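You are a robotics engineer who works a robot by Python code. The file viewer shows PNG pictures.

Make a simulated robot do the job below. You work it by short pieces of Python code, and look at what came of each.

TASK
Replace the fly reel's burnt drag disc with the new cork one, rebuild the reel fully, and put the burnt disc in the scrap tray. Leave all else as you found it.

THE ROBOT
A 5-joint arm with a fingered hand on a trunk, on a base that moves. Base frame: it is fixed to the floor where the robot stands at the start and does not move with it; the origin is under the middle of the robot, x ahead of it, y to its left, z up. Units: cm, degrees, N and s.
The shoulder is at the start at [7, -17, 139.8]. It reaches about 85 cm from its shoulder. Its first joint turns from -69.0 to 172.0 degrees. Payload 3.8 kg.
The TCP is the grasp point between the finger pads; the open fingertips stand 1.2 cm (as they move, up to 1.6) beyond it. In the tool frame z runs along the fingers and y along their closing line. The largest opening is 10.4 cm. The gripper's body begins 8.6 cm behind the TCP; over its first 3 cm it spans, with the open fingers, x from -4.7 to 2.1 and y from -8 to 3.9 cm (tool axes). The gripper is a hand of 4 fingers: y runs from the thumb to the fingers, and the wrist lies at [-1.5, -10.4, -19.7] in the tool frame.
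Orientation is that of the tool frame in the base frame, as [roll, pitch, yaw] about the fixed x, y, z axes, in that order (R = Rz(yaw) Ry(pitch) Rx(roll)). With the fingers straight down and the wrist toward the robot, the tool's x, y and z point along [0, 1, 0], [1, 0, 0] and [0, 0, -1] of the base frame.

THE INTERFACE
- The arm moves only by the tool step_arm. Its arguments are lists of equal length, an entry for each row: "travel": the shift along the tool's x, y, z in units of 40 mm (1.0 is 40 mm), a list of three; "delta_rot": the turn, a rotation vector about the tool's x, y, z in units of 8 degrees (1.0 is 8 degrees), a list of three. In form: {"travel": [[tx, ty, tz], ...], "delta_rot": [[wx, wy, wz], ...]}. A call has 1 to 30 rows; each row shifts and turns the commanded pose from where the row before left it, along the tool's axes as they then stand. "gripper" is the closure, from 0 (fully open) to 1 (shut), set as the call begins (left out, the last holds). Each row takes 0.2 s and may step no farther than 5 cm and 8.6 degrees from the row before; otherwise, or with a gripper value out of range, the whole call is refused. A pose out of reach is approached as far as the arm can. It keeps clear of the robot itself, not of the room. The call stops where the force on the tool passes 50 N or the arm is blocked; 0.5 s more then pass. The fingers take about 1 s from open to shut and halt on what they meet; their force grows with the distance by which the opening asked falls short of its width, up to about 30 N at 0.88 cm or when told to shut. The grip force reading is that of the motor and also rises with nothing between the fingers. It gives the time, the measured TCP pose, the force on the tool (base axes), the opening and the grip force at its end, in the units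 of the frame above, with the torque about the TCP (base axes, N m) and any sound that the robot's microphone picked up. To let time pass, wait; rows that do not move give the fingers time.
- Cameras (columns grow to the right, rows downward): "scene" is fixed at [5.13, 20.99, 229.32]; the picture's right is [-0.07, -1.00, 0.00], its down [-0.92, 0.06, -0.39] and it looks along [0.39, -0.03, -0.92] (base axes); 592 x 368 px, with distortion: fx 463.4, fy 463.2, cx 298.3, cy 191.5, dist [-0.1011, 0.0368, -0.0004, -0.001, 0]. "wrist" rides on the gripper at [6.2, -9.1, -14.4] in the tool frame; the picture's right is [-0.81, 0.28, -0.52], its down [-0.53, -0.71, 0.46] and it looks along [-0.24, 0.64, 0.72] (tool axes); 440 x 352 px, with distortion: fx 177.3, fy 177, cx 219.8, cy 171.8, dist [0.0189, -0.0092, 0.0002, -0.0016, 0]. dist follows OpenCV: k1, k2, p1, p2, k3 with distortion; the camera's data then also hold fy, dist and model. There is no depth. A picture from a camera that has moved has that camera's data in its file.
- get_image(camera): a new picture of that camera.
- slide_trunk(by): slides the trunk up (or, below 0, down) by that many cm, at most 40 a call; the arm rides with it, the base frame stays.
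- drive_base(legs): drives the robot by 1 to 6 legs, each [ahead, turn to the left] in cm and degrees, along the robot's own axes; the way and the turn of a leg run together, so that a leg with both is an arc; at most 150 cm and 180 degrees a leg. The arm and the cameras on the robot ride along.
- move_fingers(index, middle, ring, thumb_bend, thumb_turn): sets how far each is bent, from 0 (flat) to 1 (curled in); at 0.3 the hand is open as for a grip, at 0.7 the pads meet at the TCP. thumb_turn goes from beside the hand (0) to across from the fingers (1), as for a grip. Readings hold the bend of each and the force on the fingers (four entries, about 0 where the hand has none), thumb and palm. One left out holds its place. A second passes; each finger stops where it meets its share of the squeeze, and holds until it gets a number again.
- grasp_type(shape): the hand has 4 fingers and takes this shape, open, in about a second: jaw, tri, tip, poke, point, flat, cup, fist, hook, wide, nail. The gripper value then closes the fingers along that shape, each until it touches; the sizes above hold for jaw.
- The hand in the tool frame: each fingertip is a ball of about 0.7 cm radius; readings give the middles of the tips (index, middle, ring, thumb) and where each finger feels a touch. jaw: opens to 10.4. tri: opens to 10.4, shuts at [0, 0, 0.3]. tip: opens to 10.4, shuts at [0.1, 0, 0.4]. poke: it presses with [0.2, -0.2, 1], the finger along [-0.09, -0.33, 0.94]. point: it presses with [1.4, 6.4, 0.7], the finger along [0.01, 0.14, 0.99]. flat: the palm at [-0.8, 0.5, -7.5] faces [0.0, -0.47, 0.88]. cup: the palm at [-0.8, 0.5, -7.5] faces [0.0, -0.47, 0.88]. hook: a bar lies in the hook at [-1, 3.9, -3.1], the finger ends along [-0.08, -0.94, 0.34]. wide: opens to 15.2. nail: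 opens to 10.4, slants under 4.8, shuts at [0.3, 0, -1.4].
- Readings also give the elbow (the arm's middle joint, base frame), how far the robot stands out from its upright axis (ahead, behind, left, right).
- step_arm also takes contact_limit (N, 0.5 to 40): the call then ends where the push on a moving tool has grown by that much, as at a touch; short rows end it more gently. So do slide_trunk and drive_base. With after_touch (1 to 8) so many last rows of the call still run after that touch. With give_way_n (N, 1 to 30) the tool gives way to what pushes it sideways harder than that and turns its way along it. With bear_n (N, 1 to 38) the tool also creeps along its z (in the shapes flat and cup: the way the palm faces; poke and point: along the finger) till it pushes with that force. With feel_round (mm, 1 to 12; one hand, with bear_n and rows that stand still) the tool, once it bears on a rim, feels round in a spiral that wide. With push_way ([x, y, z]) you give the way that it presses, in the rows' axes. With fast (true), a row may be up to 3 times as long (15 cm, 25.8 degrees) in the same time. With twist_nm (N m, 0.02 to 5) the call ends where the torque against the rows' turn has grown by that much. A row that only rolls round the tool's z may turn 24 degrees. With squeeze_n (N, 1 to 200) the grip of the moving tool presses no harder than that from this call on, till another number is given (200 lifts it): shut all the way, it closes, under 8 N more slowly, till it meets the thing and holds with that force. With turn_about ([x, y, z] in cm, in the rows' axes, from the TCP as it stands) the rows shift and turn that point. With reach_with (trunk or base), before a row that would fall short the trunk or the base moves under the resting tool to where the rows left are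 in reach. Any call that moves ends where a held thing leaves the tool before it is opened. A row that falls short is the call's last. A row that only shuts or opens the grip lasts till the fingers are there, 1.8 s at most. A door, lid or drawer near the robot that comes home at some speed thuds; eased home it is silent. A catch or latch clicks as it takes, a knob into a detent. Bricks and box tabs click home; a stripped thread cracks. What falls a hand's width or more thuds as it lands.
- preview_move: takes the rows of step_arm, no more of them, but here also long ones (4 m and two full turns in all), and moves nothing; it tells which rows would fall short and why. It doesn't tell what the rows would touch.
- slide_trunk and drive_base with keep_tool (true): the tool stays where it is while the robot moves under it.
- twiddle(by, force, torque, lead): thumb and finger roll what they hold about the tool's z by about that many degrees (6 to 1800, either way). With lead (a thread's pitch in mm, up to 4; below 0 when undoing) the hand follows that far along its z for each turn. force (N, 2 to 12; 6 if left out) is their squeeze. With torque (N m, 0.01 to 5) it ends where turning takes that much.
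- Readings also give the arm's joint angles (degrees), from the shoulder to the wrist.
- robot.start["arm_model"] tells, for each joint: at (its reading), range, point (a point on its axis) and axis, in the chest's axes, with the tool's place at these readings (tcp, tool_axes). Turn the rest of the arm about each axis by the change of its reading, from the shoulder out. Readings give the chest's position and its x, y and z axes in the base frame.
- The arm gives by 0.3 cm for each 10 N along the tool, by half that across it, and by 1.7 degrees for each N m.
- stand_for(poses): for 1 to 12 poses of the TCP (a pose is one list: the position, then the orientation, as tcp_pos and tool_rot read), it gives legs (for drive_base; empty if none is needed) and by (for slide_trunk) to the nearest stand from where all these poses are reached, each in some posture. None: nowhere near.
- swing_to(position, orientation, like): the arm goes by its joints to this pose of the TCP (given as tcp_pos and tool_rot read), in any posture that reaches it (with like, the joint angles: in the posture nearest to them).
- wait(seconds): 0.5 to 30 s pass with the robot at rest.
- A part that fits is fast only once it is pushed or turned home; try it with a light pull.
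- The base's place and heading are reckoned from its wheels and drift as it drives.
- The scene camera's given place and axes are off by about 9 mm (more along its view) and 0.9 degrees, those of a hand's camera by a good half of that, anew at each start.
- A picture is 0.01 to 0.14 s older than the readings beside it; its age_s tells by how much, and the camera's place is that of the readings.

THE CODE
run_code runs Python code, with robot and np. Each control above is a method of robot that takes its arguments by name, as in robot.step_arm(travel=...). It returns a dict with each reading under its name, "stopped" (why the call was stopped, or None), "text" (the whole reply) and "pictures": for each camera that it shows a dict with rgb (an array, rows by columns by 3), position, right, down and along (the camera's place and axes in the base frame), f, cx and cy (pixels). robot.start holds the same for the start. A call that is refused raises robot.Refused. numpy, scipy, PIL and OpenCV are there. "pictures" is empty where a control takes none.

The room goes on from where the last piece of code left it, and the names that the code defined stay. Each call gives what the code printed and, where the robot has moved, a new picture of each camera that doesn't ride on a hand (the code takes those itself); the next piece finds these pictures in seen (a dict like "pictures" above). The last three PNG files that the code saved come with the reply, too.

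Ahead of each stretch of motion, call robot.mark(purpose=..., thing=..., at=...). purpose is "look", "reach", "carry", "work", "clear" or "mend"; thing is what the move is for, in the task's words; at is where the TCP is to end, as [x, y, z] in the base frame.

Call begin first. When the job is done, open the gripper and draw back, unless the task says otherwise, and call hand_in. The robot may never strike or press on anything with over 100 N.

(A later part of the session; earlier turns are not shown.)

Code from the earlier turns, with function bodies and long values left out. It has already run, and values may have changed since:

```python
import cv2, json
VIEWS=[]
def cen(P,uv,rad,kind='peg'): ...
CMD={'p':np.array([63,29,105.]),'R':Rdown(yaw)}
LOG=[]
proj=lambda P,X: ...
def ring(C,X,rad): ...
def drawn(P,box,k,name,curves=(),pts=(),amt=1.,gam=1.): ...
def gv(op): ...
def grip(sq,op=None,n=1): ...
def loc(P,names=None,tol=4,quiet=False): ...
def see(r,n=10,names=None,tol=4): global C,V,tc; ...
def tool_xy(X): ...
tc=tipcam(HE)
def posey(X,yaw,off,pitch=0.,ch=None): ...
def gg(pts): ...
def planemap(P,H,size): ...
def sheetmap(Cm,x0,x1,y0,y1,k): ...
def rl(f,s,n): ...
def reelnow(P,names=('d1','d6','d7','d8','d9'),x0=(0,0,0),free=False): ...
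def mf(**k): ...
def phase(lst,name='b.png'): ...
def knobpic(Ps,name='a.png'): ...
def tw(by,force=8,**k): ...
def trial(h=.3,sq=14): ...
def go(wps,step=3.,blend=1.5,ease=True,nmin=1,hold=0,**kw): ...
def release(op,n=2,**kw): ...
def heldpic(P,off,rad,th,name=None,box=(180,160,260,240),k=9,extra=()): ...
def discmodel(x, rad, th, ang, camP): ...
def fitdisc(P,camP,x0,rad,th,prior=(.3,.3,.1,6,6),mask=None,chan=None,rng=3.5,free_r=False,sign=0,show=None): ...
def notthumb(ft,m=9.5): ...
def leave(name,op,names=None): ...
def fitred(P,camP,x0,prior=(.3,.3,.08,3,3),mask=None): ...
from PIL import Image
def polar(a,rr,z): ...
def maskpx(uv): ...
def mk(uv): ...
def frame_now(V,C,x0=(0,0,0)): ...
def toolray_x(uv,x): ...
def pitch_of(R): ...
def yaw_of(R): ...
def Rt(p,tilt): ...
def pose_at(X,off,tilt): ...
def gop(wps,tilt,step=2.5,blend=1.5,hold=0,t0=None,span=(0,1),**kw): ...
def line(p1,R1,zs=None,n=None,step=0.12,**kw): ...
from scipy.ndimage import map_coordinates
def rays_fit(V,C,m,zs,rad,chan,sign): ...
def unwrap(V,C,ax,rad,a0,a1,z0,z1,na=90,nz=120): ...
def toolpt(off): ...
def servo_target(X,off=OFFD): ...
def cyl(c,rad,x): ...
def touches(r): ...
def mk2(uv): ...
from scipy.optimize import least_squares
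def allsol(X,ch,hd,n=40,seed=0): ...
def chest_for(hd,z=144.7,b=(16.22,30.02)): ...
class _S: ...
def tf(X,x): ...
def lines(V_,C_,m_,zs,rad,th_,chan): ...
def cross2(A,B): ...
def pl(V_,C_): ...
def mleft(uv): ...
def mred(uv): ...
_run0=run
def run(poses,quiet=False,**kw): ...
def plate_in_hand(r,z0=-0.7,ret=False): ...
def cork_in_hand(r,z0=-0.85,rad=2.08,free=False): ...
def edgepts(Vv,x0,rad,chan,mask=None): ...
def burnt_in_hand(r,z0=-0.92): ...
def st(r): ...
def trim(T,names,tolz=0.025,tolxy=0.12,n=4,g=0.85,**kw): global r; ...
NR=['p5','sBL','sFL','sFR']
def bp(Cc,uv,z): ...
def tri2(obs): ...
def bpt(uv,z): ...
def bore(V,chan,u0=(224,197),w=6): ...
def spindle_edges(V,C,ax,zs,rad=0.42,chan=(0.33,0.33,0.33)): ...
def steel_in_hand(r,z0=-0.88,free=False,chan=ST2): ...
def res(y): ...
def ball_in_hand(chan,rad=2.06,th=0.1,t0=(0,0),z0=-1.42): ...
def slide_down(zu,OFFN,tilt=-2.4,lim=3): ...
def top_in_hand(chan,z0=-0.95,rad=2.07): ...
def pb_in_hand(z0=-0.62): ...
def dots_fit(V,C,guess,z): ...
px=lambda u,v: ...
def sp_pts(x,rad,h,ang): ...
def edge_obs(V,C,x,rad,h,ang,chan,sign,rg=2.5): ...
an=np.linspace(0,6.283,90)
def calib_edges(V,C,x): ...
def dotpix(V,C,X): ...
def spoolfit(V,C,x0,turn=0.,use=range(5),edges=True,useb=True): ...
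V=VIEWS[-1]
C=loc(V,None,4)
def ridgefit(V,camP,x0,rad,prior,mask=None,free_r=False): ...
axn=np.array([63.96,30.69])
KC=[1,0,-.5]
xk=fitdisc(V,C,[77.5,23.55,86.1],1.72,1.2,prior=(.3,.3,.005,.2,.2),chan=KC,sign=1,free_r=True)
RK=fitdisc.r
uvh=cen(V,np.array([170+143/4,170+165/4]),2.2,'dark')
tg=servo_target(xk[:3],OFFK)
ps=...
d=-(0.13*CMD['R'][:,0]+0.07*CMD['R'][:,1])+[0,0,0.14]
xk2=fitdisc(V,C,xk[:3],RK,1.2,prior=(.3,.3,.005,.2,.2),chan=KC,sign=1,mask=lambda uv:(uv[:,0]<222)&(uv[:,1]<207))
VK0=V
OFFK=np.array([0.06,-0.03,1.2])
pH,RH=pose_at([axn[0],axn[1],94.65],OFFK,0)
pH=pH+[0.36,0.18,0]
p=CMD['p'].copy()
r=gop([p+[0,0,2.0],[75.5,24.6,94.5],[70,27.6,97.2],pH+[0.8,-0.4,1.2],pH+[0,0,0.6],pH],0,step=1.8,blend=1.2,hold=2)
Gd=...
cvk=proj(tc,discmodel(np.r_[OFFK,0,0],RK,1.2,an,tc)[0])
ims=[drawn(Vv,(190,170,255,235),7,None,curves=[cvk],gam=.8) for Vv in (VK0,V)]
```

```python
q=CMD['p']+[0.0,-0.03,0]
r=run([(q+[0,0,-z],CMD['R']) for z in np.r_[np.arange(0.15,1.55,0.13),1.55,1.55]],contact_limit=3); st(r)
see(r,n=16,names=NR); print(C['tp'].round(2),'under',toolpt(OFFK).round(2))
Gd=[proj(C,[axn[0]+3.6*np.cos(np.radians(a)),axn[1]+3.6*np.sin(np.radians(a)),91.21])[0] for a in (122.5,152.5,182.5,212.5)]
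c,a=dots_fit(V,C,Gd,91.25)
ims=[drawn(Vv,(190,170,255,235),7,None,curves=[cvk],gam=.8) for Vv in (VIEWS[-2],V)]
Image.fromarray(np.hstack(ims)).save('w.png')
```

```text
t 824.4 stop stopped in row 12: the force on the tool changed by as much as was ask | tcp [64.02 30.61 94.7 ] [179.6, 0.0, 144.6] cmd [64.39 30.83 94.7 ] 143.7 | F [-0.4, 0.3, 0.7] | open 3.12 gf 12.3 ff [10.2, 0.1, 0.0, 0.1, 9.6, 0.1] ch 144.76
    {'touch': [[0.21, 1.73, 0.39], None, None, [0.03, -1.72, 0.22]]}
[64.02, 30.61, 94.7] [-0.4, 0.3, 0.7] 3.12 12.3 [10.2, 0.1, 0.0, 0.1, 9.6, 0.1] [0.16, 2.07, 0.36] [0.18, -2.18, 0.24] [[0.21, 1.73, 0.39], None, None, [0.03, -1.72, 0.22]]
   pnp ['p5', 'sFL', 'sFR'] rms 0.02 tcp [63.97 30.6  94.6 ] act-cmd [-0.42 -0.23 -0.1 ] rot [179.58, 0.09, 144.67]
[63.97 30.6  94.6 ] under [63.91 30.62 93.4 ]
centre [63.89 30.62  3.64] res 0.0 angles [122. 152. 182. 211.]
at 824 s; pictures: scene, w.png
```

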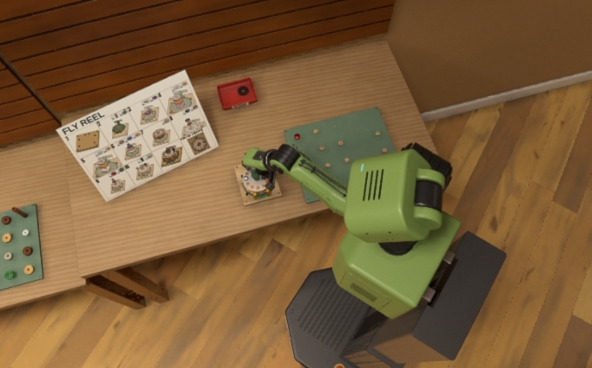

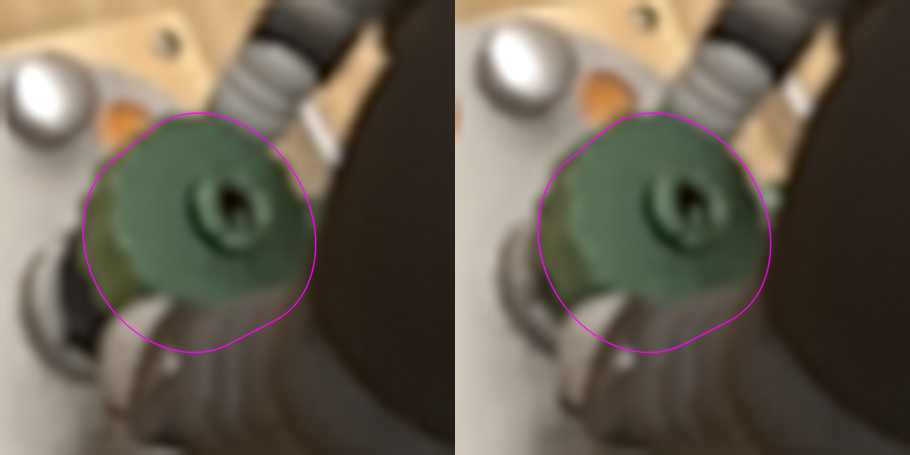

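```python
robot.mark(purpose='work',thing='drag knob',at=[64.0,30.6,94.1])
r=robot.twiddle(by=360,force=8,lead=1.2); print(r['text'])
see(r,n=16,names=NR); print(C['tp'].round(2))
Gd=[proj(C,[axn[0]+3.6*np.cos(np.radians(a)),axn[1]+3.6*np.sin(np.radians(a)),91.21])[0] for a in (122.5,152.5,182.5,212.5)]
c,a=dots_fit(V,C,Gd,91.25)
cvs=[proj(C,discmodel(np.r_[c[:2],z,0,0],RK,1.2,an,C)[0]) for z in (93.4,92.95)]
drawn(V,(180,160,265,245),10,'w.png',curves=cvs,gam=.8);
```

```text
time: 842.9
tcp_pos: [63.81, 30.64, 94.47]
tool_rot: [179.7, 0.1, 144.6]
contact_force: [0.6, -0.6, 0.5]
torque: [0.04, 0.0, 0.02]
opening: 3.69
gripper_force: 0.1
shape: tip
bend: [0.56, 0.95, 0.98, 0.58, 1.0]
finger forces: [0.0, 0.1, 0.0, 0.0, 0.0, 0.0]
fingertips: [[0.78, 2.51, 0.35], [-0.91, -0.25, -4.99], [-2.5, -0.64, -5.96], [-0.69, -2.53, 0.26]]
joint angles: [2.9, -1.2, 0.0, 99.4, 0.0, -65.0, -2.2]
elbow: [41.55, -1.61, 110.85]
trunk travel left (down, up): [-90.0, 4.0]
robot x, y, heading: [21.65, -0.81, 52.8]
stands out: [55.5, 27.2, 30.9, 30.9]
chest position: [21.65, -0.9, 144.76]
chest axes: [[0.605, 0.7962, 0.0], [-0.7962, 0.605, 0.0001], [0.0001, -0.0001, 1.0]]
fingers rolled: 358.0
strokes: 9
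   pnp ['p5', 'sFL', 'sFR'] rms 0.05 tcp [63.96 30.59 94.44] act-cmd [-0.43 -0.23 -0.26] rot [179.68, 0.04, 144.66]
[63.96 30.59 94.44]
centre [63.81 30.62  3.57] res 0.0 angles [ 93. 154. 184. 214.]
at 843 s; pictures: scene, w.png
```

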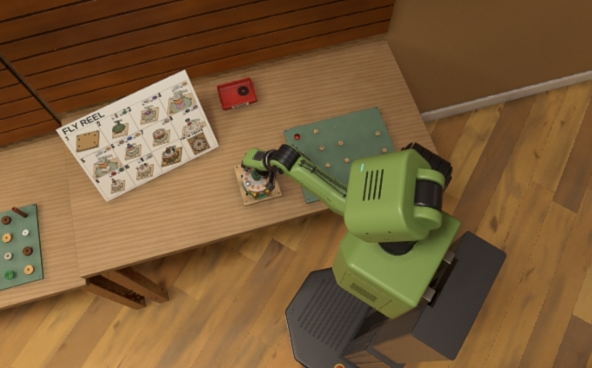

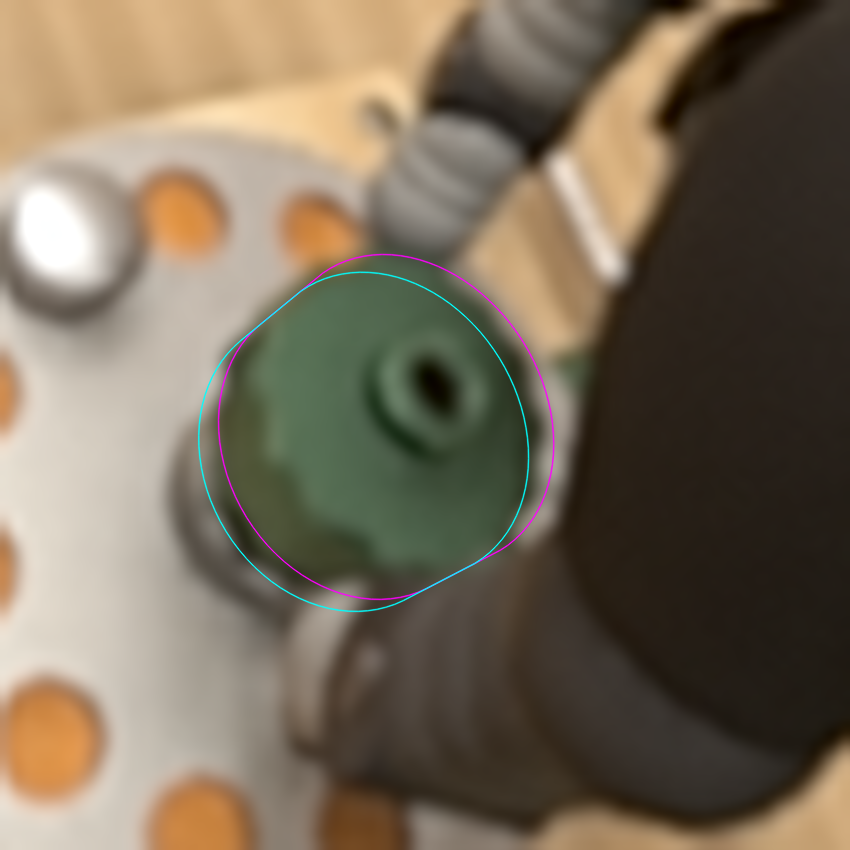

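```python
def dots_auto(V,C,ax,z=91.25):
    g=V['rgbf']@np.array([1,0,-1.]); A=np.radians(np.arange(0,360,1.))
    uv=proj(C,np.c_[ax[0]+3.59*np.cos(A),ax[1]+3.59*np.sin(A),np.full(360,z)]); pr=map_coordinates(g,[uv[:,1],uv[:,0]],order=1)
    m=pr>0.6*pr.max(); out=[]
    lab=np.cumsum(m&~np.roll(m,1))
    for k in range(1,lab.max()+1):
        idx=np.where(m&(lab==k))[0]
        if len(idx)>=14: out.append(idx.mean())
    P=[]
    for a_ in out:
        X=np.array([ax[0]+3.59*np.cos(np.radians(a_)),ax[1]+3.59*np.sin(np.radians(a_)),z]); P.append(bp(C,dotpix(V,C,X),z))
    P=np.array(P)
    o=least_squares(lambda c:np.linalg.norm(P[:,:2]-c[:2],axis=1)-3.59,ax[:2],loss='soft_l1',f_scale=.01)
    an_=np.degrees(np.arctan2(P[:,1]-o.x[1],P[:,0]-o.x[0]))%360
    ph=np.angle(np.exp(1j*np.radians(an_*12)).mean())/12
    k=np.round((np.radians(an_)-ph)/np.radians(30))
    f=least_squares(lambda c:(P[:,:2]-c[:2]-3.59*np.c_[np.cos(c[2]+k*np.radians(30)),np.sin(c[2]+k*np.radians(30))]).ravel(),[*o.x,ph],loss='cauchy',f_scale=.02)
    return f.x[:2],an_.round(0)
def knobh(V,C,ax,zg=94.8):
    c,a=dots_auto(V,C,ax)
    g=V['rgbf'].mean(2); u0=proj(C,[*c,zg])[0]
    ys,xs=np.mgrid[int(u0[1])-4:int(u0[1])+6,int(u0[0])-4:int(u0[0])+6]; gs=cv2.GaussianBlur(g,(0,0),1.0)[ys,xs]+0.8*((xs-u0[0])**2+(ys-u0[1])**2); k=gs.argmin()
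    uv=cen(V,np.array([xs.ravel()[k],ys.ravel()[k]],float),2.6,'dark')
    zs=np.arange(94,95.8,.005); d=np.linalg.norm(proj(C,np.c_[np.tile(c,(len(zs),1)),zs])-uv,axis=1)
    print('   t',V['r']['time'],'axis',c.round(2),a,'hole z %.2f'%zs[d.argmin()],'miss %.2f px'%d.min()); return c,zs[d.argmin()]
for i in (34,35,38,40,42,43,44,45):
    Vv=VIEWS[i]; Cc=loc(Vv,None,4)
    try: knobh(Vv,Cc,[63.9,30.65])
    except Exception as e: print(i,e)
for Vv in VIEWS[-2:]: knobh(Vv,Vv['C'],[63.87,30.62])
```

```text
pnp ['p3', 'p5', 'p8', 'ps', 'sBL'] rms 0.08 tcp [63.91 30.77 94.05] act-cmd [-0.47 -0.05 -0.65] rot [-179.95, -0.21, 112.55]
   t 110.3 axis [63.9  30.79] [ 49.  78. 139. 169. 199.] hole z 94.77 miss 1.92 px
   pnp ['p3', 'p5', 'p8', 'ps', 'sBL'] rms 0.06 tcp [63.92 30.77 94.05] act-cmd [-0.47 -0.06 -0.65] rot [-179.93, -0.15, 112.53]
   t 124.0 axis [63.96 30.58] [ 51.  81. 141. 171. 201.] hole z 94.72 miss 1.64 px
   pnp ['p3', 'p5', 'p8', 'ps', 'sBL'] rms 0.10 tcp [63.96 30.57 93.98] act-cmd [-0.43 -0.26 -0.72] rot [-179.67, 0.15, 112.73]
   t 132.6 axis [63.97 30.59] [ 50.  80. 141. 171. 201.] hole z 94.77 miss 1.56 px
   pnp ['p3', 'p5', 'p8', 'ps', 'sBL', 'sFR'] rms 0.06 tcp [63.87 30.54 94.04] act-cmd [-0.52 -0.29 -0.66] rot [-179.72, -0.1, 112.39]
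   t 141.5 axis [63.94 30.55] [ 50.  80. 140. 171. 201.] hole z 94.80 miss 2.00 px
   pnp ['p3', 'p5', 'p8', 'ps', 'sBL', 'sFR'] rms 0.05 tcp [63.84 30.58 94.06] act-cmd [-0.55 -0.24 -0.64] rot [-179.72, -0.14, 112.41]
   t 163.3 axis [63.95 30.55] [ 50.  80. 141. 171. 201.] hole z 94.86 miss 1.45 px
   pnp ['p3', 'p5', 'p8', 'ps', 'sBL', 'sFR'] rms 0.06 tcp [63.85 30.58 94.05] act-cmd [-0.54 -0.25 -0.65] rot [-179.73, -0.13, 112.4]
   t 187.8 axis [63.95 30.55] [ 50.  80. 140. 171. 201.] hole z 94.95 miss 1.67 px
   pnp ['p3', 'p5', 'p8', 'ps', 'sBL'] rms 0.08 tcp [63.76 30.59 94.17] act-cmd [-0.62 -0.24 -0.53] rot [-179.72, -0.07, 112.35]
   t 213.0 axis [63.9  30.62] [ 49.  79. 139. 169. 199.] hole z 95.05 miss 1.18 px
   pnp ['p3', 'p5', 'ps', 'sBL'] rms 0.08 tcp [63.82 30.53 94.53] act-cmd [-0.57 -0.3  -0.17] rot [-179.72, -0.1, 112.35]
   t 236.1 axis [63.96 30.56] [ 50.  80. 140. 170. 200.] hole z 95.02 miss 0.03 px
   t 824.4 axis [63.84 30.63] [122. 152. 182. 212. 242.] hole z 95.11 miss 0.66 px
   t 842.9 axis [63.84 30.61] [ 94. 154. 184. 214. 244.] hole z 94.92 miss 0.84 px
at 843 s; pictures: none, as the robot has not moved
```

```python
CMD['p'][2]-=0.12
r=robot.twiddle(by=900,force=8,lead=1.2); print(r['text'])
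CMD['p'][2]-=0.12*r['fingers rolled']/360
see(r,n=16,names=NR); print(C['tp'].round(2))
c,_=knobh(V,C,[63.87,30.62])
cvs=[proj(C,discmodel(np.r_[c[:2],z,0,0],RK,1.2,an,C)[0]) for z in (93.4,92.95)]
drawn(V,(180,160,265,245),10,'w.png',curves=cvs,gam=.8);
```

```text
time: 889.4
tcp_pos: [63.97, 30.66, 94.15]
tool_rot: [179.7, 0.1, 144.5]
contact_force: [1.6, -0.5, -0.4]
mean force: [1.28, -0.33, 0.01]
torque: [-0.02, -0.02, -0.03]
opening: 3.0
gripper_force: 8.8
shape: tip
bend: [0.59, 1.0, 1.0, 0.57, 1.0]
finger forces: [6.4, 0.0, 0.0, 0.0, 6.0, 0.1]
fingertips: [[-0.03, 2.11, 0.46], [-0.81, -0.21, -5.93], [-2.49, -0.49, -6.48], [-0.02, -2.35, 0.3]]
touch: [[0.13, 1.67, 0.39], -, -, [-0.03, -1.83, 0.32]]
joint angles: [2.9, -1.2, 0.0, 98.9, 0.0, -64.5, -2.1]
elbow: [41.55, -1.61, 110.85]
trunk travel left (down, up): [-90.0, 4.0]
robot x, y, heading: [21.65, -0.81, 52.8]
stands out: [55.1, 27.2, 30.9, 30.9]
chest position: [21.7, -0.92, 144.76]
chest axes: [[0.6051, 0.7962, -0.0002], [-0.7962, 0.6051, 0.0005], [0.0005, -0.0001, 1.0]]
fingers rolled: 782.0
strokes: 19
stopped: the wrist has no room to roll
   pnp ['p5', 'sFL', 'sFR'] rms 0.02 tcp [64.04 30.62 94.2 ] act-cmd [-0.35 -0.2  -0.12] rot [179.61, 0.05, 144.62]
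[64.04 30.62 94.2 ]
   t 889.4 axis [63.84 30.64] [ 69.  98. 159. 189. 219.] hole z 94.71 miss 1.26 px
at 889 s; pictures: scene, w.png
```

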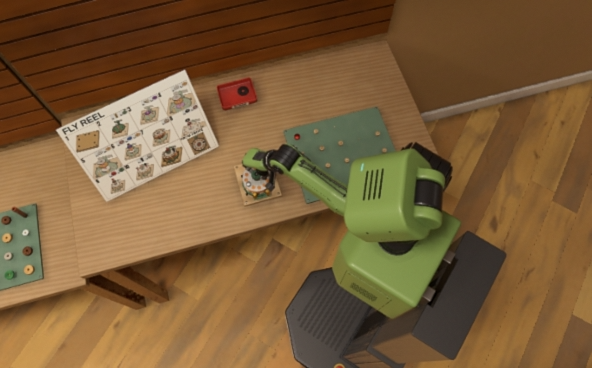

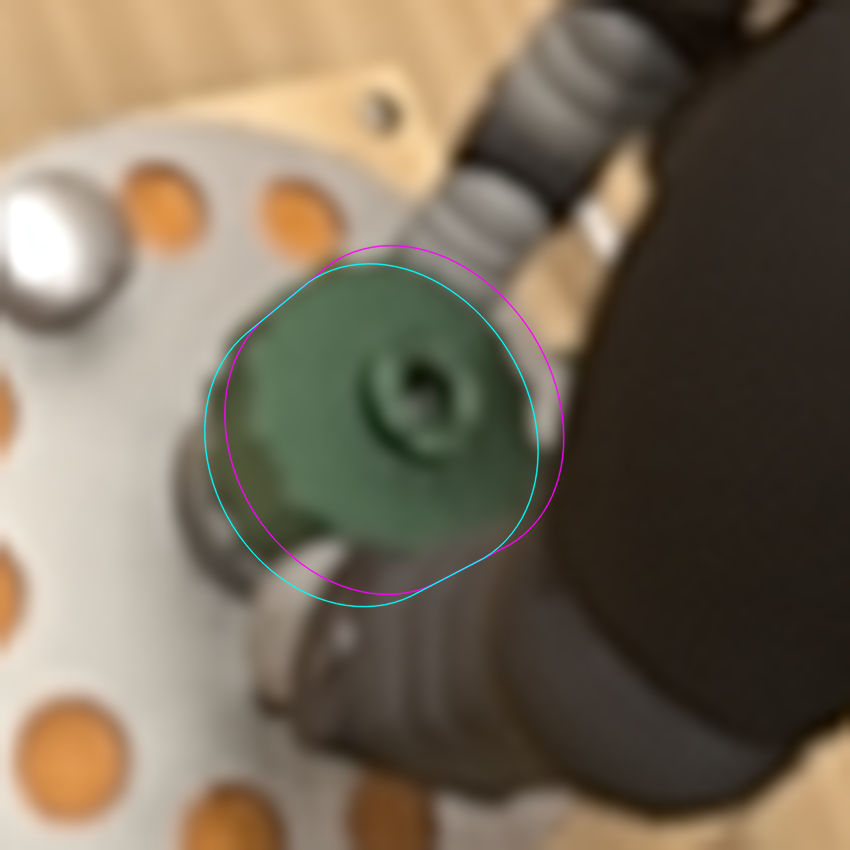

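```python
r=grip(28,n=2); st(r); print(r['torque'])
off=np.array([.05,0,.33]); X0=CMD['p']+CMD['R']@off; y0=yaw_of(CMD['R'])
ps=[posey(X0,y0-d,off) for d in np.arange(2,24.1,2)]
print([round(pitch_of(R),1) for p,R in ps])
r=_run0(ps,twist_nm=0.17); st(r); print(r['text'])
```

```text
t 890.7 stop  | tcp [64.04 30.47 94.25] [179.8, 0.1, 144.3] cmd [64.39 30.83 94.32] 143.7 | F [-0.5, -0.4, 0.8] | open 2.43 gf 27.8 ff [26.1, 0.0, 0.0, 0.1, 26.5, 0.0] ch 144.76
    {'mean force': [0.76, -0.98, 0.08], 'touch': [[0.15, 1.65, 0.4], None, None, [-0.03, -1.8, 0.34]]}
   tips [[0.09, 2.01, 0.44], [-0.81, -0.21, -5.93], [-2.49, -0.49, -6.48], [0.12, -2.24, 0.35]]
[64.04, 30.47, 94.25] [0.76, -0.98, 0.08] 2.43 27.8 [26.1, 0.0, 0.0, 0.1, 26.5, 0.0] [0.09, 2.01, 0.44] [0.12, -2.24, 0.35] [[0.15, 1.65, 0.4], None, None, [-0.03, -1.8, 0.34]]
[0.04, -0.02, -0.11]
[np.float64(-1.3), np.float64(-2.7), np.float64(-4.0), np.float64(-5.4), np.float64(-6.7), np.float64(-8.1), np.float64(-9.6), np.float64(-11.0), np.float64(-12.5), np.float64(-14.1), np.float64(-15.7), np.float64(-17.4)]
t 893.6 stop stopped in row 11: the torque grew by the amount asked; the commanded  | tcp [63.88 30.74 94.27] [179.5, -13.5, 125.9] cmd [63.88 30.74 94.27] 125.9 | F [2.1, -2.3, -0.5] | open 2.36 gf 28.0 ff [26.9, 0.0, 0.0, 0.0, 26.6, 0.1] ch 144.72
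    {'touch': [[-0.04, 1.56, 0.46], None, None, [-0.17, -1.6, 0.2]]}
[63.88, 30.74, 94.27] [2.1, -2.3, -0.5] 2.36 28.0 [26.9, 0.0, 0.0, 0.0, 26.6, 0.1] [0.09, 2.01, 0.44] [-0.19, -2.13, 0.18] [[-0.04, 1.56, 0.46], None, None, [-0.17, -1.6, 0.2]]
time: 893.6
tcp_pos: [63.88, 30.74, 94.27]
tool_rot: [179.5, -13.5, 125.9]
contact_force: [2.1, -2.3, -0.5]
torque: [-0.03, -0.04, 0.22]
opening: 2.36
gripper_force: 28.0
shape: tip
bend: [0.6, 1.0, 1.0, 0.58, 1.0]
finger forces: [26.9, 0.0, 0.0, 0.0, 26.6, 0.1]
fingertips: [[0.09, 2.01, 0.44], [-0.81, -0.21, -5.93], [-2.49, -0.49, -6.48], [-0.19, -2.13, 0.18]]
touch: [[-0.04, 1.56, 0.46], -, -, [-0.17, -1.6, 0.2]]
joint angles: [0.6, 0.0, 0.0, 99.8, 0.0, -60.8, 21.4]
elbow: [41.34, -3.02, 110.7]
joints allow a turn about the tool's z of: [0.0, 0.0]
trunk travel left (down, up): [-90.0, 4.0]
robot x, y, heading: [21.65, -0.81, 52.8]
stands out: [55.1, 27.2, 30.9, 30.9]
chest position: [21.93, -0.95, 144.72]
chest axes: [[0.6052, 0.796, -0.0001], [-0.796, 0.6052, 0.0008], [0.0007, -0.0004, 1.0]]
stopped in row 11: the torque grew by the amount asked; the commanded pose is now the measured one
at 894 s; pictures: scene
```

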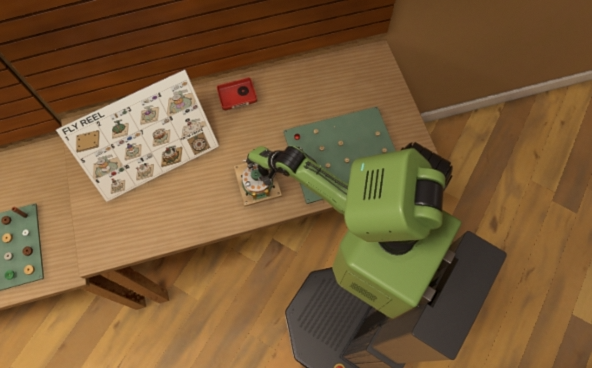

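```python
r=robot.wait(seconds=0.5); st(r); print(r['torque'])
see(r,n=16,names=NR); print(C['tp'].round(2))
print([robot.get_image(camera='wrist').get('torque') for _ in range(8)])
c,_=knobh(V,C,[63.87,30.62]); frame_now(V,C); frame_now(VIEWS[-2],VIEWS[-2]['C']); frame_now(VIEWS[-4],VIEWS[-4]['C'])
for i in (34,35,36,37,38):
    Vv=VIEWS[i]; frame_now(Vv,Vv['C']); print(Vv['r']['time'],Vv['r']['torque'],Vv['r']['tool_rot'])
drawn(V,(120,120,300,300),5,'w.png',gam=.8);
```

```text
[63.86, 30.75, 94.27] [2.8, -2.32, 0.36] 2.36 27.9 [27.4, 0.0, 0.0, 0.0, 26.3, 0.1] [0.09, 2.01, 0.44] [-0.14, -2.17, 0.16] [[0.04, 1.67, 0.37], None, None, [-0.11, -1.59, 0.15]]
[0.02, -0.06, 0.24]
   pnp ['p5', 'sBL', 'sFL', 'sFR'] rms 0.06 tcp [63.94 30.77 94.2 ] act-cmd [ 0.06  0.03 -0.07] rot [179.38, -13.58, 126.09]
[63.94 30.77 94.2 ]
[None, None, None, None, None, None, None, None]
   t 894.1 axis [63.93 30.76] [ 68.  98. 158. 188. 218.] hole z 94.84 miss 1.15 px
   disc [58.38 31.92 91.1 ] tilt [ 0.1 -0. ] r 0.49 n 90 med 0.07
   disc [59.17 27.75 91.1 ] tilt [-0.1  0. ] r 0.50 n 90 med 0.17
frame axis [63.94 30.88] turn -0.9 dist 4.25 4.24
   disc [58.28 31.71 91.1 ] tilt [ 0. -0.] r 0.48 n 90 med 0.08
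   disc [59.16 27.56 91.1 ] tilt [-0.1 -0. ] r 0.50 n 90 med 0.17
frame axis [63.87 30.78] turn 0.2 dist 4.25 4.24
   disc [58.34 31.66 91.1 ] tilt [-0. -0.] r 0.49 n 90 med 0.08
   disc [59.22 27.53 91.1 ] tilt [-0.1 -0.1] r 0.50 n 90 med 0.15
frame axis [63.92 30.75] turn 0.4 dist 4.25 4.22
   disc [58.41 31.78 91.1 ] tilt [-0.1 -0. ] r 0.49 n 90 med 0.17
   disc [59.34 27.47 91.1 ] tilt [-0.  0.] r 0.53 n 34 med 0.20
frame axis [64.01 30.8 ] turn 0.6 dist 4.25 4.41
110.3 [0.01, -0.03, 0.01] [-179.9, 0.0, 112.5]
   disc [58.43 31.36 91.1 ] tilt [-0.1  0. ] r 0.49 n 90 med 0.16
   disc [59.46 27.24 91.1 ] tilt [-0.1 -0.1] r 0.49 n 73 med 0.21
frame axis [64.04 30.63] turn 2.3 dist 4.25 4.24
124.0 [0.01, 0.0, 0.03] [-179.9, 0.0, 112.5]
   disc [58.29 31.96 91.1 ] tilt [-0.2 -0. ] r 0.50 n 90 med 0.18
   disc [59.34 27.83 91.1 ] tilt [-0.1 -0.1] r 0.55 n 90 med 0.28
frame axis [63.91 31.24] turn 2.5 dist 4.25 4.26
127.2 [-0.02, 0.07, -0.2] [-179.8, 12.4, 130.1]
   disc [58.39 31.93 91.1 ] tilt [ 0. -0.] r 0.51 n 74 med 0.18
   disc [59.43 27.76 91.1 ] tilt [0.  7.9] r 0.59 n 85 med 0.16
frame axis [64.01 31.18] turn 2.3 dist 4.25 4.31
129.2 [0.11, -0.1, -0.2] [-179.7, 20.9, 140.2]
   disc [58.45 31.37 91.1 ] tilt [-0.1  0.1] r 0.50 n 90 med 0.20
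   disc [59.46 27.25 91.1 ] tilt [-0.1 -0.2] r 0.49 n 85 med 0.16
frame axis [64.06 30.62] turn 2.1 dist 4.25 4.24
132.6 [-0.01, -0.01, 0.02] [-179.7, 0.1, 112.5]
at 894 s; pictures: scene, w.png
```

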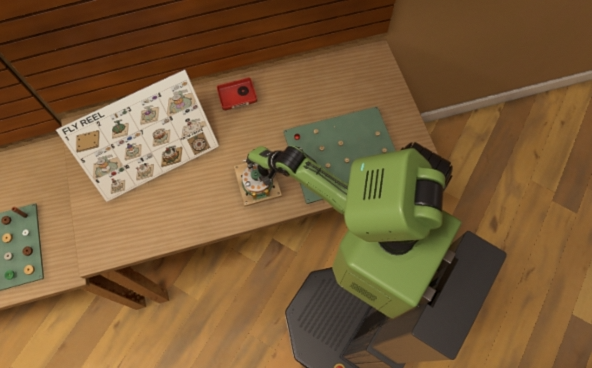

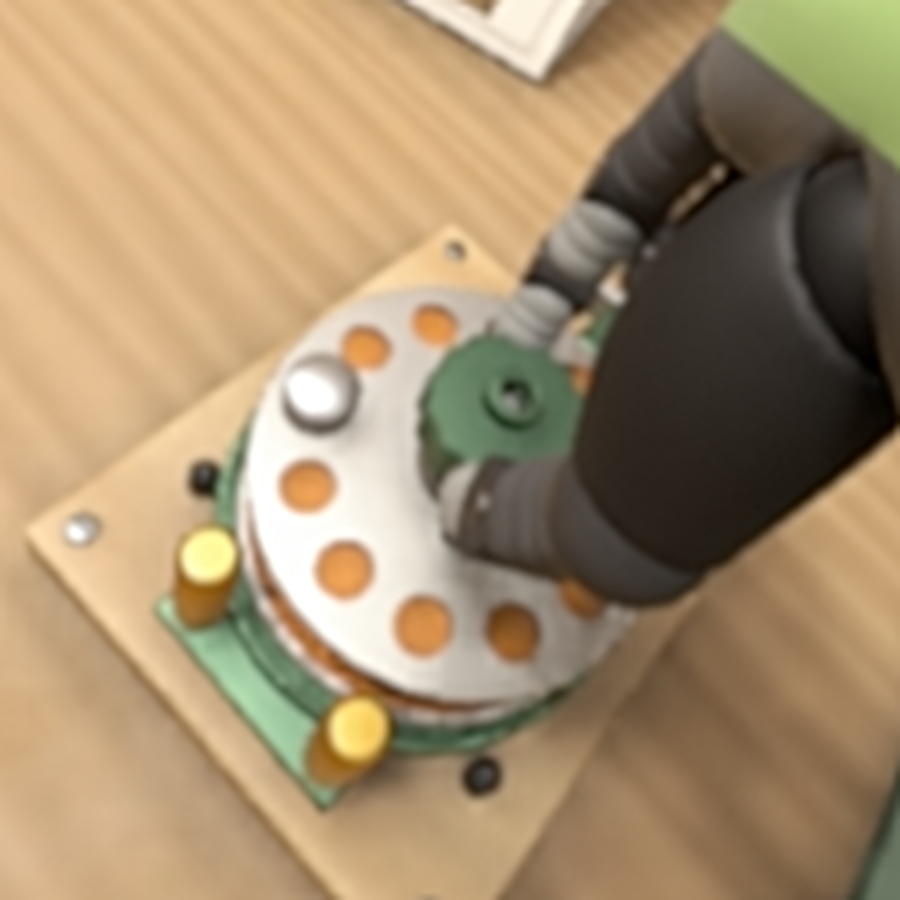

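```python
X0=CMD['p']+CMD['R']@off+[0.06,-0.05,0]; y0=yaw_of(CMD['R'])
ps=[posey(X0,y0-d,off) for d in (1.,2.,3.,4.,5.,5.,5.)]
print([round(pitch_of(R),1) for p,R in ps])
r=_run0(ps,twist_nm=0.09); st(r); print(r['torque'],r.get('sound'))
r=robot.wait(seconds=0.5); st(r); print(r['torque'])
see(r,n=16,names=NR); print(C['tp'].round(2)); frame_now(V,C)
ims=[drawn(Vv,(190,170,255,235),7,None,gam=.8) for Vv in (VIEWS[-2],V)]
Image.fromarray(np.hstack(ims)).save('w.png')
```

```text
[np.float64(-13.5), np.float64(-14.3), np.float64(-15.1), np.float64(-15.9), np.float64(-16.8), np.float64(-16.8), np.float64(-16.8)]
t 895.3 stop stopped in row 4: the torque grew by the amount asked; the commanded p | tcp [63.94 30.92 94.3 ] [179.9, -14.8, 124.3] cmd [63.94 30.92 94.3 ] 124.3 | F [4.1, -2.4, 0.2] | open 2.31 gf 28.4 ff [27.3, 0.0, 0.1, 0.0, 25.6, 0.0] ch 144.72
    {'touch': [[0.05, 1.57, 0.37], None, None, [0.07, -1.57, 0.28]]}
[63.94, 30.92, 94.3] [4.1, -2.4, 0.2] 2.31 28.4 [27.3, 0.0, 0.1, 0.0, 25.6, 0.0] [0.09, 2.01, 0.44] [-0.14, -2.17, 0.16] [[0.05, 1.57, 0.37], None, None, [0.07, -1.57, 0.28]]
[0.04, -0.04, 0.28] None
[63.93, 30.93, 94.3] [3.72, -1.81, -0.08] 2.31 27.8 [27.6, 0.1, 0.0, 0.0, 25.2, 0.0] [0.09, 2.01, 0.44] [0.0, -2.14, 0.11] [[0.0, 1.54, 0.29], None, None, [0.03, -1.5, 0.29]]
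[0.05, -0.06, 0.24]
   pnp ['p5', 'sBL', 'sFL', 'sFR'] rms 0.06 tcp [63.88 30.83 94.21] act-cmd [-0.06 -0.09 -0.09] rot [179.71, -14.76, 124.44]
[63.88 30.83 94.21]
   disc [58.37 31.93 91.1 ] tilt [ 0. -0.] r 0.48 n 90 med 0.06
   disc [59.16 27.77 91.1 ] tilt [-0.1  0. ] r 0.50 n 90 med 0.13
frame axis [63.93 30.89] turn -1.0 dist 4.25 4.23
at 896 s; pictures: scene, w.png
```

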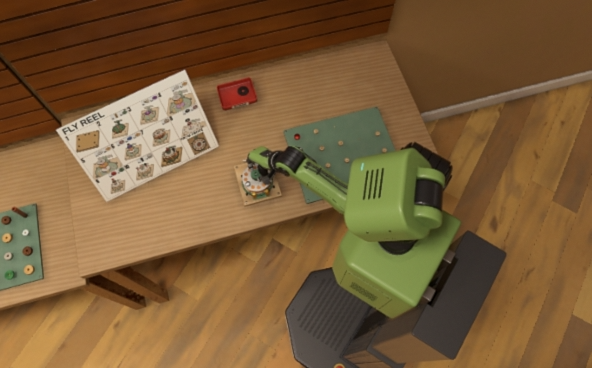

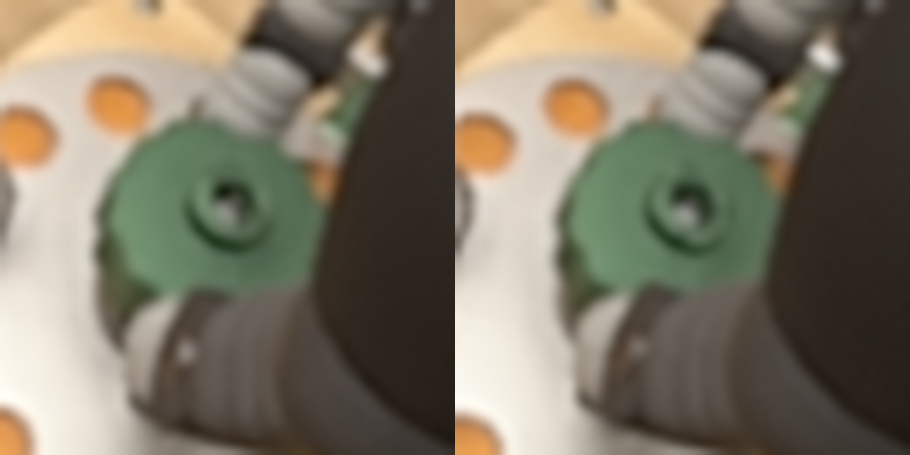

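```python
robot.mark(purpose='clear',thing='drag knob',at=[64.0,30.8,97.5])
r=release(4.6,n=4); st(r)
see(r,n=16,names=NR); print(C['tp'].round(2)); frame_now(V,C); c,_=knobh(V,C,[63.9,30.7])
VKT=V
for i,(t,p,R,q) in enumerate(LOG):
    if 20<t<110:
        print(i,t,p.round(2),'%.1f %.1f'%(pitch_of(R),yaw_of(R)),q['shape'],q['opening'],q['gripper_force'],q['finger forces'][0],q['finger forces'][4],q['fingertips'][0],q['fingertips'][3],q.get('touch'),q.get('mean force'))
for i in range(8,35):
    Vv=VIEWS[i]; print(i,Vv['r']['time'],Vv['tcp'].round(2),Vv['r'].get('shape'),Vv['r']['opening'])
```

```text
[63.95, 30.93, 94.29] [0.82, -0.36, 0.21] 4.62 0.0 [0.1, 0.1, 0.1, 0.1, 0.0, 0.0] [-0.02, 2.98, 0.47] [-0.02, -3.05, 0.31] None
   pnp ['p5', 'sBL', 'sFL', 'sFR'] rms 0.07 tcp [63.85 30.82 94.21] act-cmd [-0.09 -0.1  -0.09] rot [179.81, -14.81, 124.35]
[63.85 30.82 94.21]
   disc [58.39 31.93 91.1 ] tilt [ 0. -0.] r 0.48 n 90 med 0.07
   disc [59.19 27.76 91.1 ] tilt [-0.1 -0. ] r 0.50 n 90 med 0.13
frame axis [63.96 30.89] turn -0.8 dist 4.25 4.25
   t 898.6 axis [63.96 30.76] [ 68.  98. 158. 188. 218.] hole z 94.82 miss 1.23 px
3 23.1 [63.87 31.23 94.2 ] 0.0 112.4 tri 3.11 0.7 0.3 1.2 [0.73, 2.17, 0.46] [0.04, -2.25, 0.28] [[0.78, 1.62, 0.43], [-0.56, 1.52, 0.38], None, [0.1, -1.72, 0.33]] None
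4 24.0 [63.87 31.23 95.1 ] 0.0 112.5 tri 2.5 1.4 0.1 0.1 [0.83, 1.85, 0.4] [0.02, -1.99, 0.33] [None, [-0.5, 1.66, 1.1], None, None] None
5 24.7 [63.87 31.23 95.1 ] 0.0 112.5 tri 2.23 7.8 0.3 3.2 [0.83, 1.6, 0.29] [-0.03, -1.7, 0.22] [[0.8, 1.44, 0.83], [-0.36, 1.69, 1.14], None, [-0.02, -1.17, 0.48]] [0.85, -0.75, 0.69]
6 25.5 [63.87 31.23 95.4 ] 0.0 112.6 tri 2.48 0.0 0.1 0.1 [0.94, 1.97, 0.43] [0.02, -2.15, 0.32] None None
7 26.6 [63.87 31.23 95.4 ] 0.0 112.6 tri 1.33 7.0 4.7 5.9 [0.89, 1.3, 0.51] [0.07, -1.55, 0.29] [[0.7, 0.89, 0.73], [-0.6, 0.74, 0.51], None, [0.09, -1.09, 0.45]] [0.61, -0.06, 0.68]
8 28.3 [63.92 31.15 96.4 ] -0.1 112.7 tri 0.0 3.6 0.0 0.0 [0.94, 0.53, 0.41] [-0.02, -0.82, 0.29] [None, [-0.63, 0.23, 1.2], None, None] None
9 29.7 [63.89 31.23 96.45] 0.0 112.7 tri 2.05 0.1 0.1 0.0 [0.95, 1.72, 0.37] [-0.07, -1.89, 0.4] None [-0.25, -0.13, 0.27]
10 31.8 [63.79 31.25 95.43] 0.0 112.7 tri 2.05 0.0 0.1 0.1 [0.95, 1.72, 0.37] [-0.07, -1.89, 0.4] [None, [-0.7, 1.38, 1.23], None, None] None
11 32.7 [63.79 31.25 95.43] 0.0 112.7 tri 1.27 24.5 9.9 20.4 [0.9, 1.13, 0.35] [0.01, -1.54, 0.2] [[0.73, 0.79, 0.51], [-0.55, 0.8, 0.62], None, [0.04, -1.1, 0.36]] [0.76, -0.01, 3.3]
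12 34.1 [63.89 31.23 95.9 ] 0.0 112.6 tri 0.77 25.3 12.5 27.1 [0.87, 0.81, 0.28] [-0.03, -0.87, 0.16] [[0.62, 0.81, 0.86], [-0.41, 0.82, 1.08], None, [-0.06, -0.95, 0.82]] None
13 35.2 [63.89 31.26 97.5 ] 0.0 112.9 tri 3.16 0.0 0.0 0.0 [0.77, 2.34, 0.34] [-0.04, -2.34, 0.3] None None
14 37.8 [63.89 31.26 96.3 ] 0.0 112.7 nail 2.83 0.0 0.1 0.0 [0.29, 2.0, -1.46] [0.24, -2.19, -1.61] None [-0.14, -0.51, -0.05]
15 39.0 [64.04 31.03 94.3 ] 0.0 112.0 nail 2.67 0.2 0.1 0.1 [0.2, 2.02, -1.43] [0.22, -2.15, -1.45] None None
16 41.6 [64.04 31.03 93.53] 0.0 111.9 nail 2.62 0.1 1.8 0.1 [0.2, 2.02, -1.43] [0.22, -2.15, -1.45] [[0.61, 1.64, -0.73], None, None, None] None
17 42.9 [64.04 31.03 93.45] 0.0 111.9 nail 1.7 14.9 13.7 11.2 [0.38, 1.55, -1.33] [0.4, -1.59, -1.5] [[0.09, 1.07, -0.93], None, None, [0.26, -1.01, -0.95]] [1.21, -0.27, 2.63]
18 44.5 [64.04 31.03 94.05] 0.0 112.0 nail 1.58 15.1 12.1 12.0 [0.3, 1.46, -1.32] [0.38, -1.62, -1.47] [[0.06, 1.02, -0.87], None, None, [0.42, -1.03, -1.02]] None
19 48.0 [80.03 16.73 87.4 ] 0.0 85.1 nail 1.59 15.0 12.5 12.5 [0.53, 1.56, -1.26] [0.33, -1.61, -1.53] [[0.12, 0.99, -0.93], None, None, [0.42, -1.09, -1.15]] None
20 48.8 [80.03 16.73 86.8 ] 0.0 85.4 nail 1.58 15.4 11.8 11.8 [0.53, 1.56, -1.26] [0.33, -1.61, -1.53] [[0.1, 1.0, -0.9], None, None, [0.44, -1.11, -1.16]] None
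21 50.6 [80.03 16.73 86.38] 0.0 85.6 nail 1.58 15.5 13.1 12.7 [0.47, 1.51, -1.42] [0.42, -1.56, -1.48] [[0.17, 0.98, -0.88], None, None, [0.41, -1.06, -1.13]] None
22 52.1 [80.03 16.73 86.38] 0.0 85.6 nail 4.37 0.0 0.4 0.1 [0.06, 2.91, -1.38] [0.07, -2.94, -1.48] [[0.58, 2.6, -0.61], None, None, None] [0.09, -0.05, 0.31]
23 54.9 [64.03 30.99 96.  ] 0.0 112.1 nail 4.37 0.0 0.0 0.1 [0.06, 2.91, -1.38] [0.07, -2.94, -1.48] None None
24 56.4 [63.95 31.23 92.68] 0.0 112.2 nail 4.37 0.1 0.0 0.0 [0.06, 2.91, -1.38] [0.07, -2.94, -1.48] None None
25 57.9 [63.95 31.23 92.68] 0.0 112.2 nail 2.88 4.7 7.6 7.0 [0.19, 2.1, -1.24] [0.18, -2.39, -1.5] [[-0.07, 1.72, -0.9], None, None, [0.27, -1.81, -1.4]] [0.38, 0.06, 0.04]
26 60.8 [63.95 31.23 95.08] 0.0 112.5 nail 2.64 14.2 11.6 11.9 [0.28, 2.05, -1.32] [0.31, -2.39, -1.41] [[-0.22, 1.56, -0.75], None, None, [0.47, -1.82, -0.83]] None
27 62.6 [63.91 31.18 94.38] 1.9 115.3 nail 2.64 14.3 12.5 12.7 [0.19, 2.09, -1.27] [0.17, -2.29, -1.37] [[-0.21, 1.64, -0.69], None, None, [0.42, -1.86, -0.65]] None
28 65.5 [63.82 31.23 93.24] 1.2 114.1 nail 2.64 14.4 13.4 11.7 [0.19, 2.09, -1.27] [0.11, -2.31, -1.53] [[-0.23, 1.66, -0.68], None, None, [0.36, -1.77, -0.81]] None
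29 67.0 [63.82 31.23 93.24] 1.2 114.1 nail 4.63 0.1 0.0 0.1 [0.1, 3.03, -1.5] [0.12, -3.1, -1.51] None [0.8, -0.36, -0.11]
30 67.7 [63.86 31.15 94.08] 0.0 112.4 nail 4.63 0.1 0.1 0.0 [0.1, 3.03, -1.5] [0.12, -3.1, -1.51] None None
31 70.4 [63.86 31.15 94.08] 0.0 112.4 tip 4.28 0.1 0.1 0.0 [0.04, 2.89, 0.38] [0.0, -2.93, 0.26] None [0.19, -0.05, -0.18]
32 89.8 [64.02 31.09 94.05] 0.0 112.1 tip 3.29 11.8 2.1 2.7 [-0.02, 2.29, 0.3] [0.02, -2.32, 0.28] [[-0.09, 1.81, 0.38], None, None, [0.18, -1.68, 0.3]] None
33 91.5 [64.02 31.09 94.45] 0.0 112.1 tip 2.97 11.8 9.9 10.0 [-0.02, 2.09, 0.36] [0.14, -2.05, 0.3] [[0.01, 1.74, 0.4], None, None, [0.19, -1.65, 0.28]] [0.23, -0.14, -4.46]
34 92.1 [64.02 31.09 94.05] 0.0 112.1 tip 3.0 12.2 10.5 10.3 [0.11, 2.21, 0.39] [0.14, -2.05, 0.3] [[-0.04, 1.79, 0.41], None, None, [0.25, -1.57, 0.29]] None
35 97.6 [64.14 30.97 92.4 ] 0.0 111.6 nail 4.3 0.1 0.0 0.1 [0.1, 2.73, -1.38] [0.1, -2.98, -1.49] None None
36 98.9 [64.14 30.97 92.4 ] 0.0 111.6 nail 2.93 14.1 16.7 16.6 [0.25, 2.08, -1.41] [0.15, -2.4, -1.52] [[0.11, 1.6, -0.92], None, None, [0.45, -1.87, -1.05]] [0.34, 0.26, 0.17]
37 103.4 [64.14 30.97 92.55] 0.0 111.6 fingers 2.93 16.1 11.8 8.9 [0.34, 2.11, -1.29] [0.23, -2.26, -1.39] [[0.14, 1.69, -0.89], None, [-2.82, -0.02, -1.56], [0.39, -1.74, -1.13]] [-0.4, 1.17, 3.14]
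38 105.4 [64.14 30.97 92.8 ] 0.0 111.6 fingers 2.89 15.0 10.9 9.3 [0.29, 2.07, -1.19] [0.23, -2.26, -1.39] [[0.08, 1.53, -0.94], None, [-2.95, 0.2, -1.41], [0.45, -1.86, -1.26]] [0.77, -1.45, -0.52]
39 108.5 [64.14 30.97 92.8 ] 0.0 111.6 nail 4.88 0.1 0.0 0.1 [0.06, 3.07, -1.41] [0.08, -3.08, -1.38] None [0.23, -0.36, -0.48]
40 109.4 [63.88 31.21 94.  ] 0.0 112.3 nail 4.88 0.0 0.1 0.1 [0.06, 3.07, -1.41] [0.08, -3.08, -1.38] None None
8 26.6 [63.97 31.16 95.44] tri 1.33
9 28.3 [63.92 31.15 96.4 ] tri 0.0
10 32.7 [63.91 31.24 95.49] tri 1.27
11 34.1 [63.8  31.19 95.85] tri 0.77
12 37.8 [63.83 31.44 96.24] nail 2.83
13 41.6 [63.91 30.96 93.53] nail 2.62
14 42.9 [63.88 30.96 93.56] nail 1.7
15 44.5 [63.98 31.1  94.03] nail 1.58
16 48.0 [80.03 16.86 87.54] nail 1.59
17 50.6 [79.88 16.82 86.38] nail 1.58
18 52.1 [79.9  16.82 86.38] nail 4.37
19 54.9 [63.94 30.92 95.89] nail 4.37
20 57.9 [63.99 31.23 92.64] nail 2.88
21 60.8 [63.96 31.39 95.16] nail 2.64
22 62.6 [63.77 31.31 94.45] nail 2.64
23 65.5 [63.83 31.3  93.24] nail 2.64
24 70.4 [63.6  31.24 94.06] tip 4.28
25 89.2 [63.65 31.23 94.06] tip 3.92
26 91.5 [63.94 31.31 94.34] tip 2.97
27 92.1 [63.98 31.33 94.11] tip 3.0
28 95.2 [64.02 31.29 94.13] tip 3.88
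29 97.6 [63.99 31.06 92.3 ] nail 4.3
30 99.8 [64.1  31.07 92.51] fingers 2.93
31 103.4 [64.07 30.79 92.82] fingers 2.93
32 105.4 [64.17 30.82 92.82] fingers 2.89
33 108.5 [64.1  31.14 92.92] nail 4.88
34 110.3 [63.85 31.37 94.04] tip 9.18
at 899 s; pictures: scene
```

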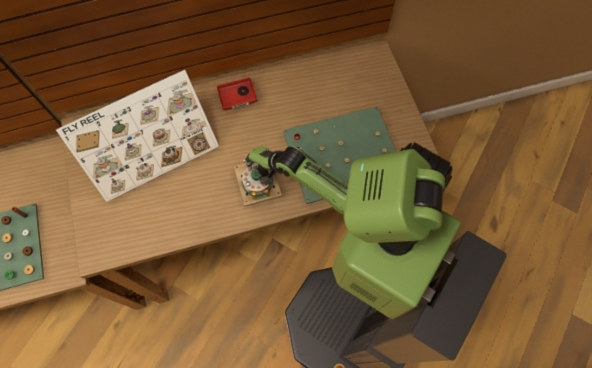

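```python
axn=np.array([63.96,30.77])
robot.mark(purpose='reach',thing='cap',at=[80.2,16.2,86.4])
pC=np.array([80.2,16.25,90.0])
p=CMD['p'].copy()
r=gop([p+[0,0,1.4],p+[0.05,0,3.4],[70,25.5,97.3],[79.4,17,92.5],pC],0,step=2.2,blend=1.2,span=(0.12,0.8)); st(r)
r=robot.grasp_type(shape='nail'); st(r)
see(r,n=12,names=None); print(C['tp'].round(2))
ims=[drawn(V,(185,180,265,260),4,None,curves=[ring(C,[80.1,16.45,87.3],1.0)],gam=.8)]+[drawn(VIEWS[i],(180,160,260,240),4,None,gam=.8) for i in (12,14,15,17,18)]
Image.fromarray(np.vstack([np.hstack(ims[:3]),np.hstack(ims[3:])])).save('w.png')
```

```text
t 902.4 stop  | tcp [80.03 15.95 89.85] [-179.6, -0.2, 108.6] cmd [80.2  16.25 90.  ] 109.0 | F [0.1, 0.0, 0.5] | open 4.62 gf 0.1 ff [0.0, 0.0, 0.0, 0.0, 0.0, 0.0] ch 144.77
[80.03, 15.95, 89.85] [0.1, 0.0, 0.5] 4.62 0.1 [0.0, 0.0, 0.0, 0.0, 0.0, 0.0] [-0.02, 2.98, 0.47] [-0.02, -3.05, 0.31] None
[80.02, 15.91, 89.89] [0.5, -0.7, -1.0] 9.72 0.2 [0.0, 0.1, 0.0, 0.1, 0.0, 0.0] [0.02, 5.9, 0.19] [0.0, -5.91, 0.22] None
   pnp ['p5'] rms 0.01 tcp [80.06 15.79 89.87] act-cmd [-0.14 -0.46 -0.13] rot [-179.75, -0.25, 108.68]
[80.06 15.79 89.87]
at 903 s; pictures: scene, w.png
```

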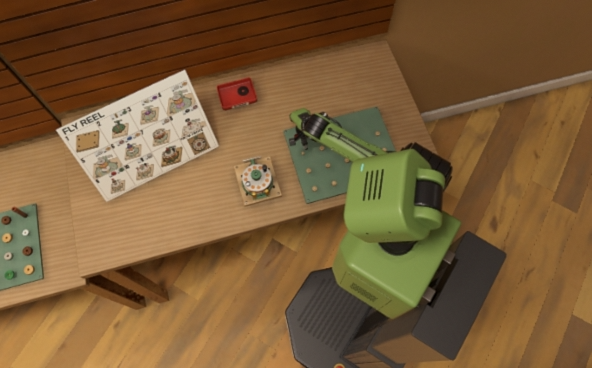

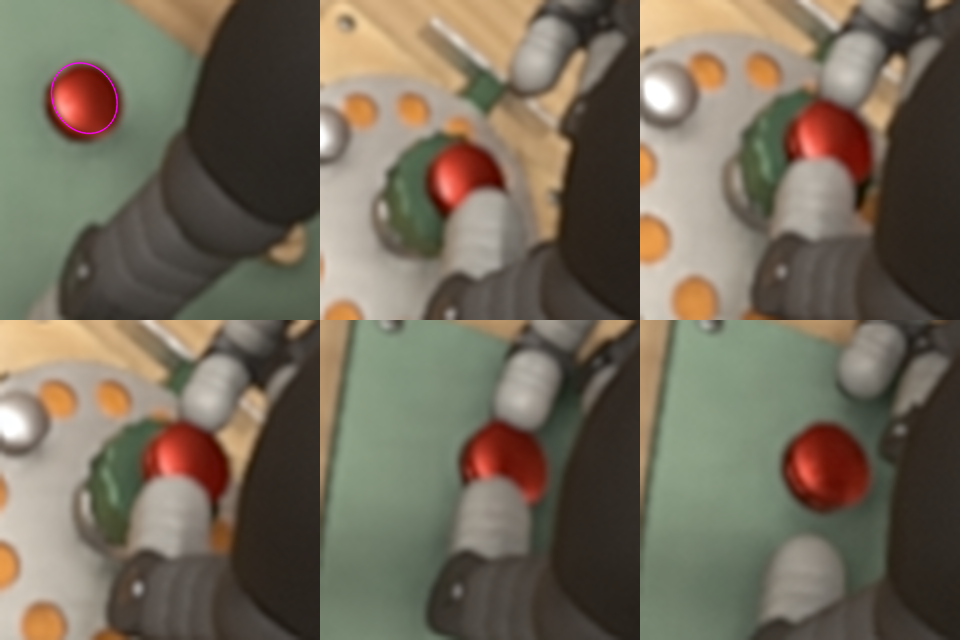

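```python
RC=[1,-.5,-.5]
xc=fitdisc(V,C,[80.1,16.45,87.1],1.05,0.55,prior=(.3,.3,.005,.2,.2),chan=RC,sign=-1,free_r=True); RCP=fitdisc.r
for i in (12,14):
    Vv=VIEWS[i]; Cc=loc(Vv,None,4); cc,_=dots_auto(Vv,Cc,[63.9,31.1]); print(cc.round(2))
    fitdisc(Vv,Cc,[*cc,94.17],RCP,0.55,prior=(.3,.3,.005,.2,.2),chan=RC,sign=-1,mask=notthumb(Vv['r']['fingertips']))
OFFC=np.array([0.26,-0.03,-0.62])
tg=servo_target(xc[:3],OFFC); p=CMD['p'].copy(); print((tg-p).round(2))
ps=[(np.r_[p[:2]+(tg[:2]-p[:2])*min(1,1.8*u),p[2]+(tg[2]-p[2])*u],Rt(tg,0)) for u in (0.05,0.15,0.3,0.5,0.7,0.85,0.95,1,1,1)]
r=run(ps,contact_limit=3,gripper=gv(3.1),squeeze_n=200); st(r)
see(r,names=None); print(C['tp'].round(2),tool_xy(xc[:3]))
xc2=fitdisc(V,C,xc[:3],RCP,0.55,prior=(.3,.3,.005,.2,.2),chan=RC,sign=-1,mask=notthumb(r['fingertips'])); print(tool_xy(xc2[:3]))
drawn(V,(190,165,260,235),13,'w.png',curves=[fitdisc.curve],gam=.8);
```

```text
disc [80.01 16.38 87.1 ] tilt [-0.  0.] r 0.92 n 90 med 0.19
   pnp ['p3', 'p5', 'p8', 'ps', 'sBL'] rms 0.06 tcp [63.98 30.8  96.14] act-cmd [-16.22  14.55   6.14] rot [-179.83, -0.22, 112.76]
[64.1  30.73]
   disc [64.29 30.69 94.17] tilt [-0. -0.] r 0.92 n 46 med 0.16
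   pnp ['p3', 'p5', 'p8', 'ps', 'sBL'] rms 0.05 tcp [64.05 30.6  93.55] act-cmd [-16.15  14.35   3.55] rot [-179.86, -0.12, 112.15]
[64.05 30.75]
   disc [64.08 30.61 94.17] tilt [-0.  0.] r 1.00 n 45 med 0.13
[ 0.06  0.35 -3.39]
t 905.7 stop  | tcp [80.1  16.16 86.45] [-179.6, 0.0, 111.4] cmd [80.26 16.6  86.61] 111.7 | F [0.2, 0.1, -1.0] | open 3.15 gf 0.0 ff [0.0, 0.0, 0.0, 0.1, 0.0, 0.0] ch 144.77
    {'mean force': [0.2, 0.15, 0.29]}
[80.1, 16.16, 86.45] [0.2, 0.15, 0.29] 3.15 0.0 [0.0, 0.0, 0.0, 0.1, 0.0, 0.0] [0.2, 2.2, -1.44] [0.05, -2.28, -1.68] None
   pnp ['p5'] rms 0.01 tcp [80.12 16.08 86.52] act-cmd [-0.15 -0.52 -0.08] rot [-179.74, -0.1, 111.34]
[80.12 16.08 86.52] [ 0.31  0.   -0.58]
   disc [80.13 16.38 87.1 ] tilt [-0.  0.] r 0.92 n 60 med 0.24
[ 0.28  0.12 -0.58]
at 906 s; pictures: scene, w.png
```

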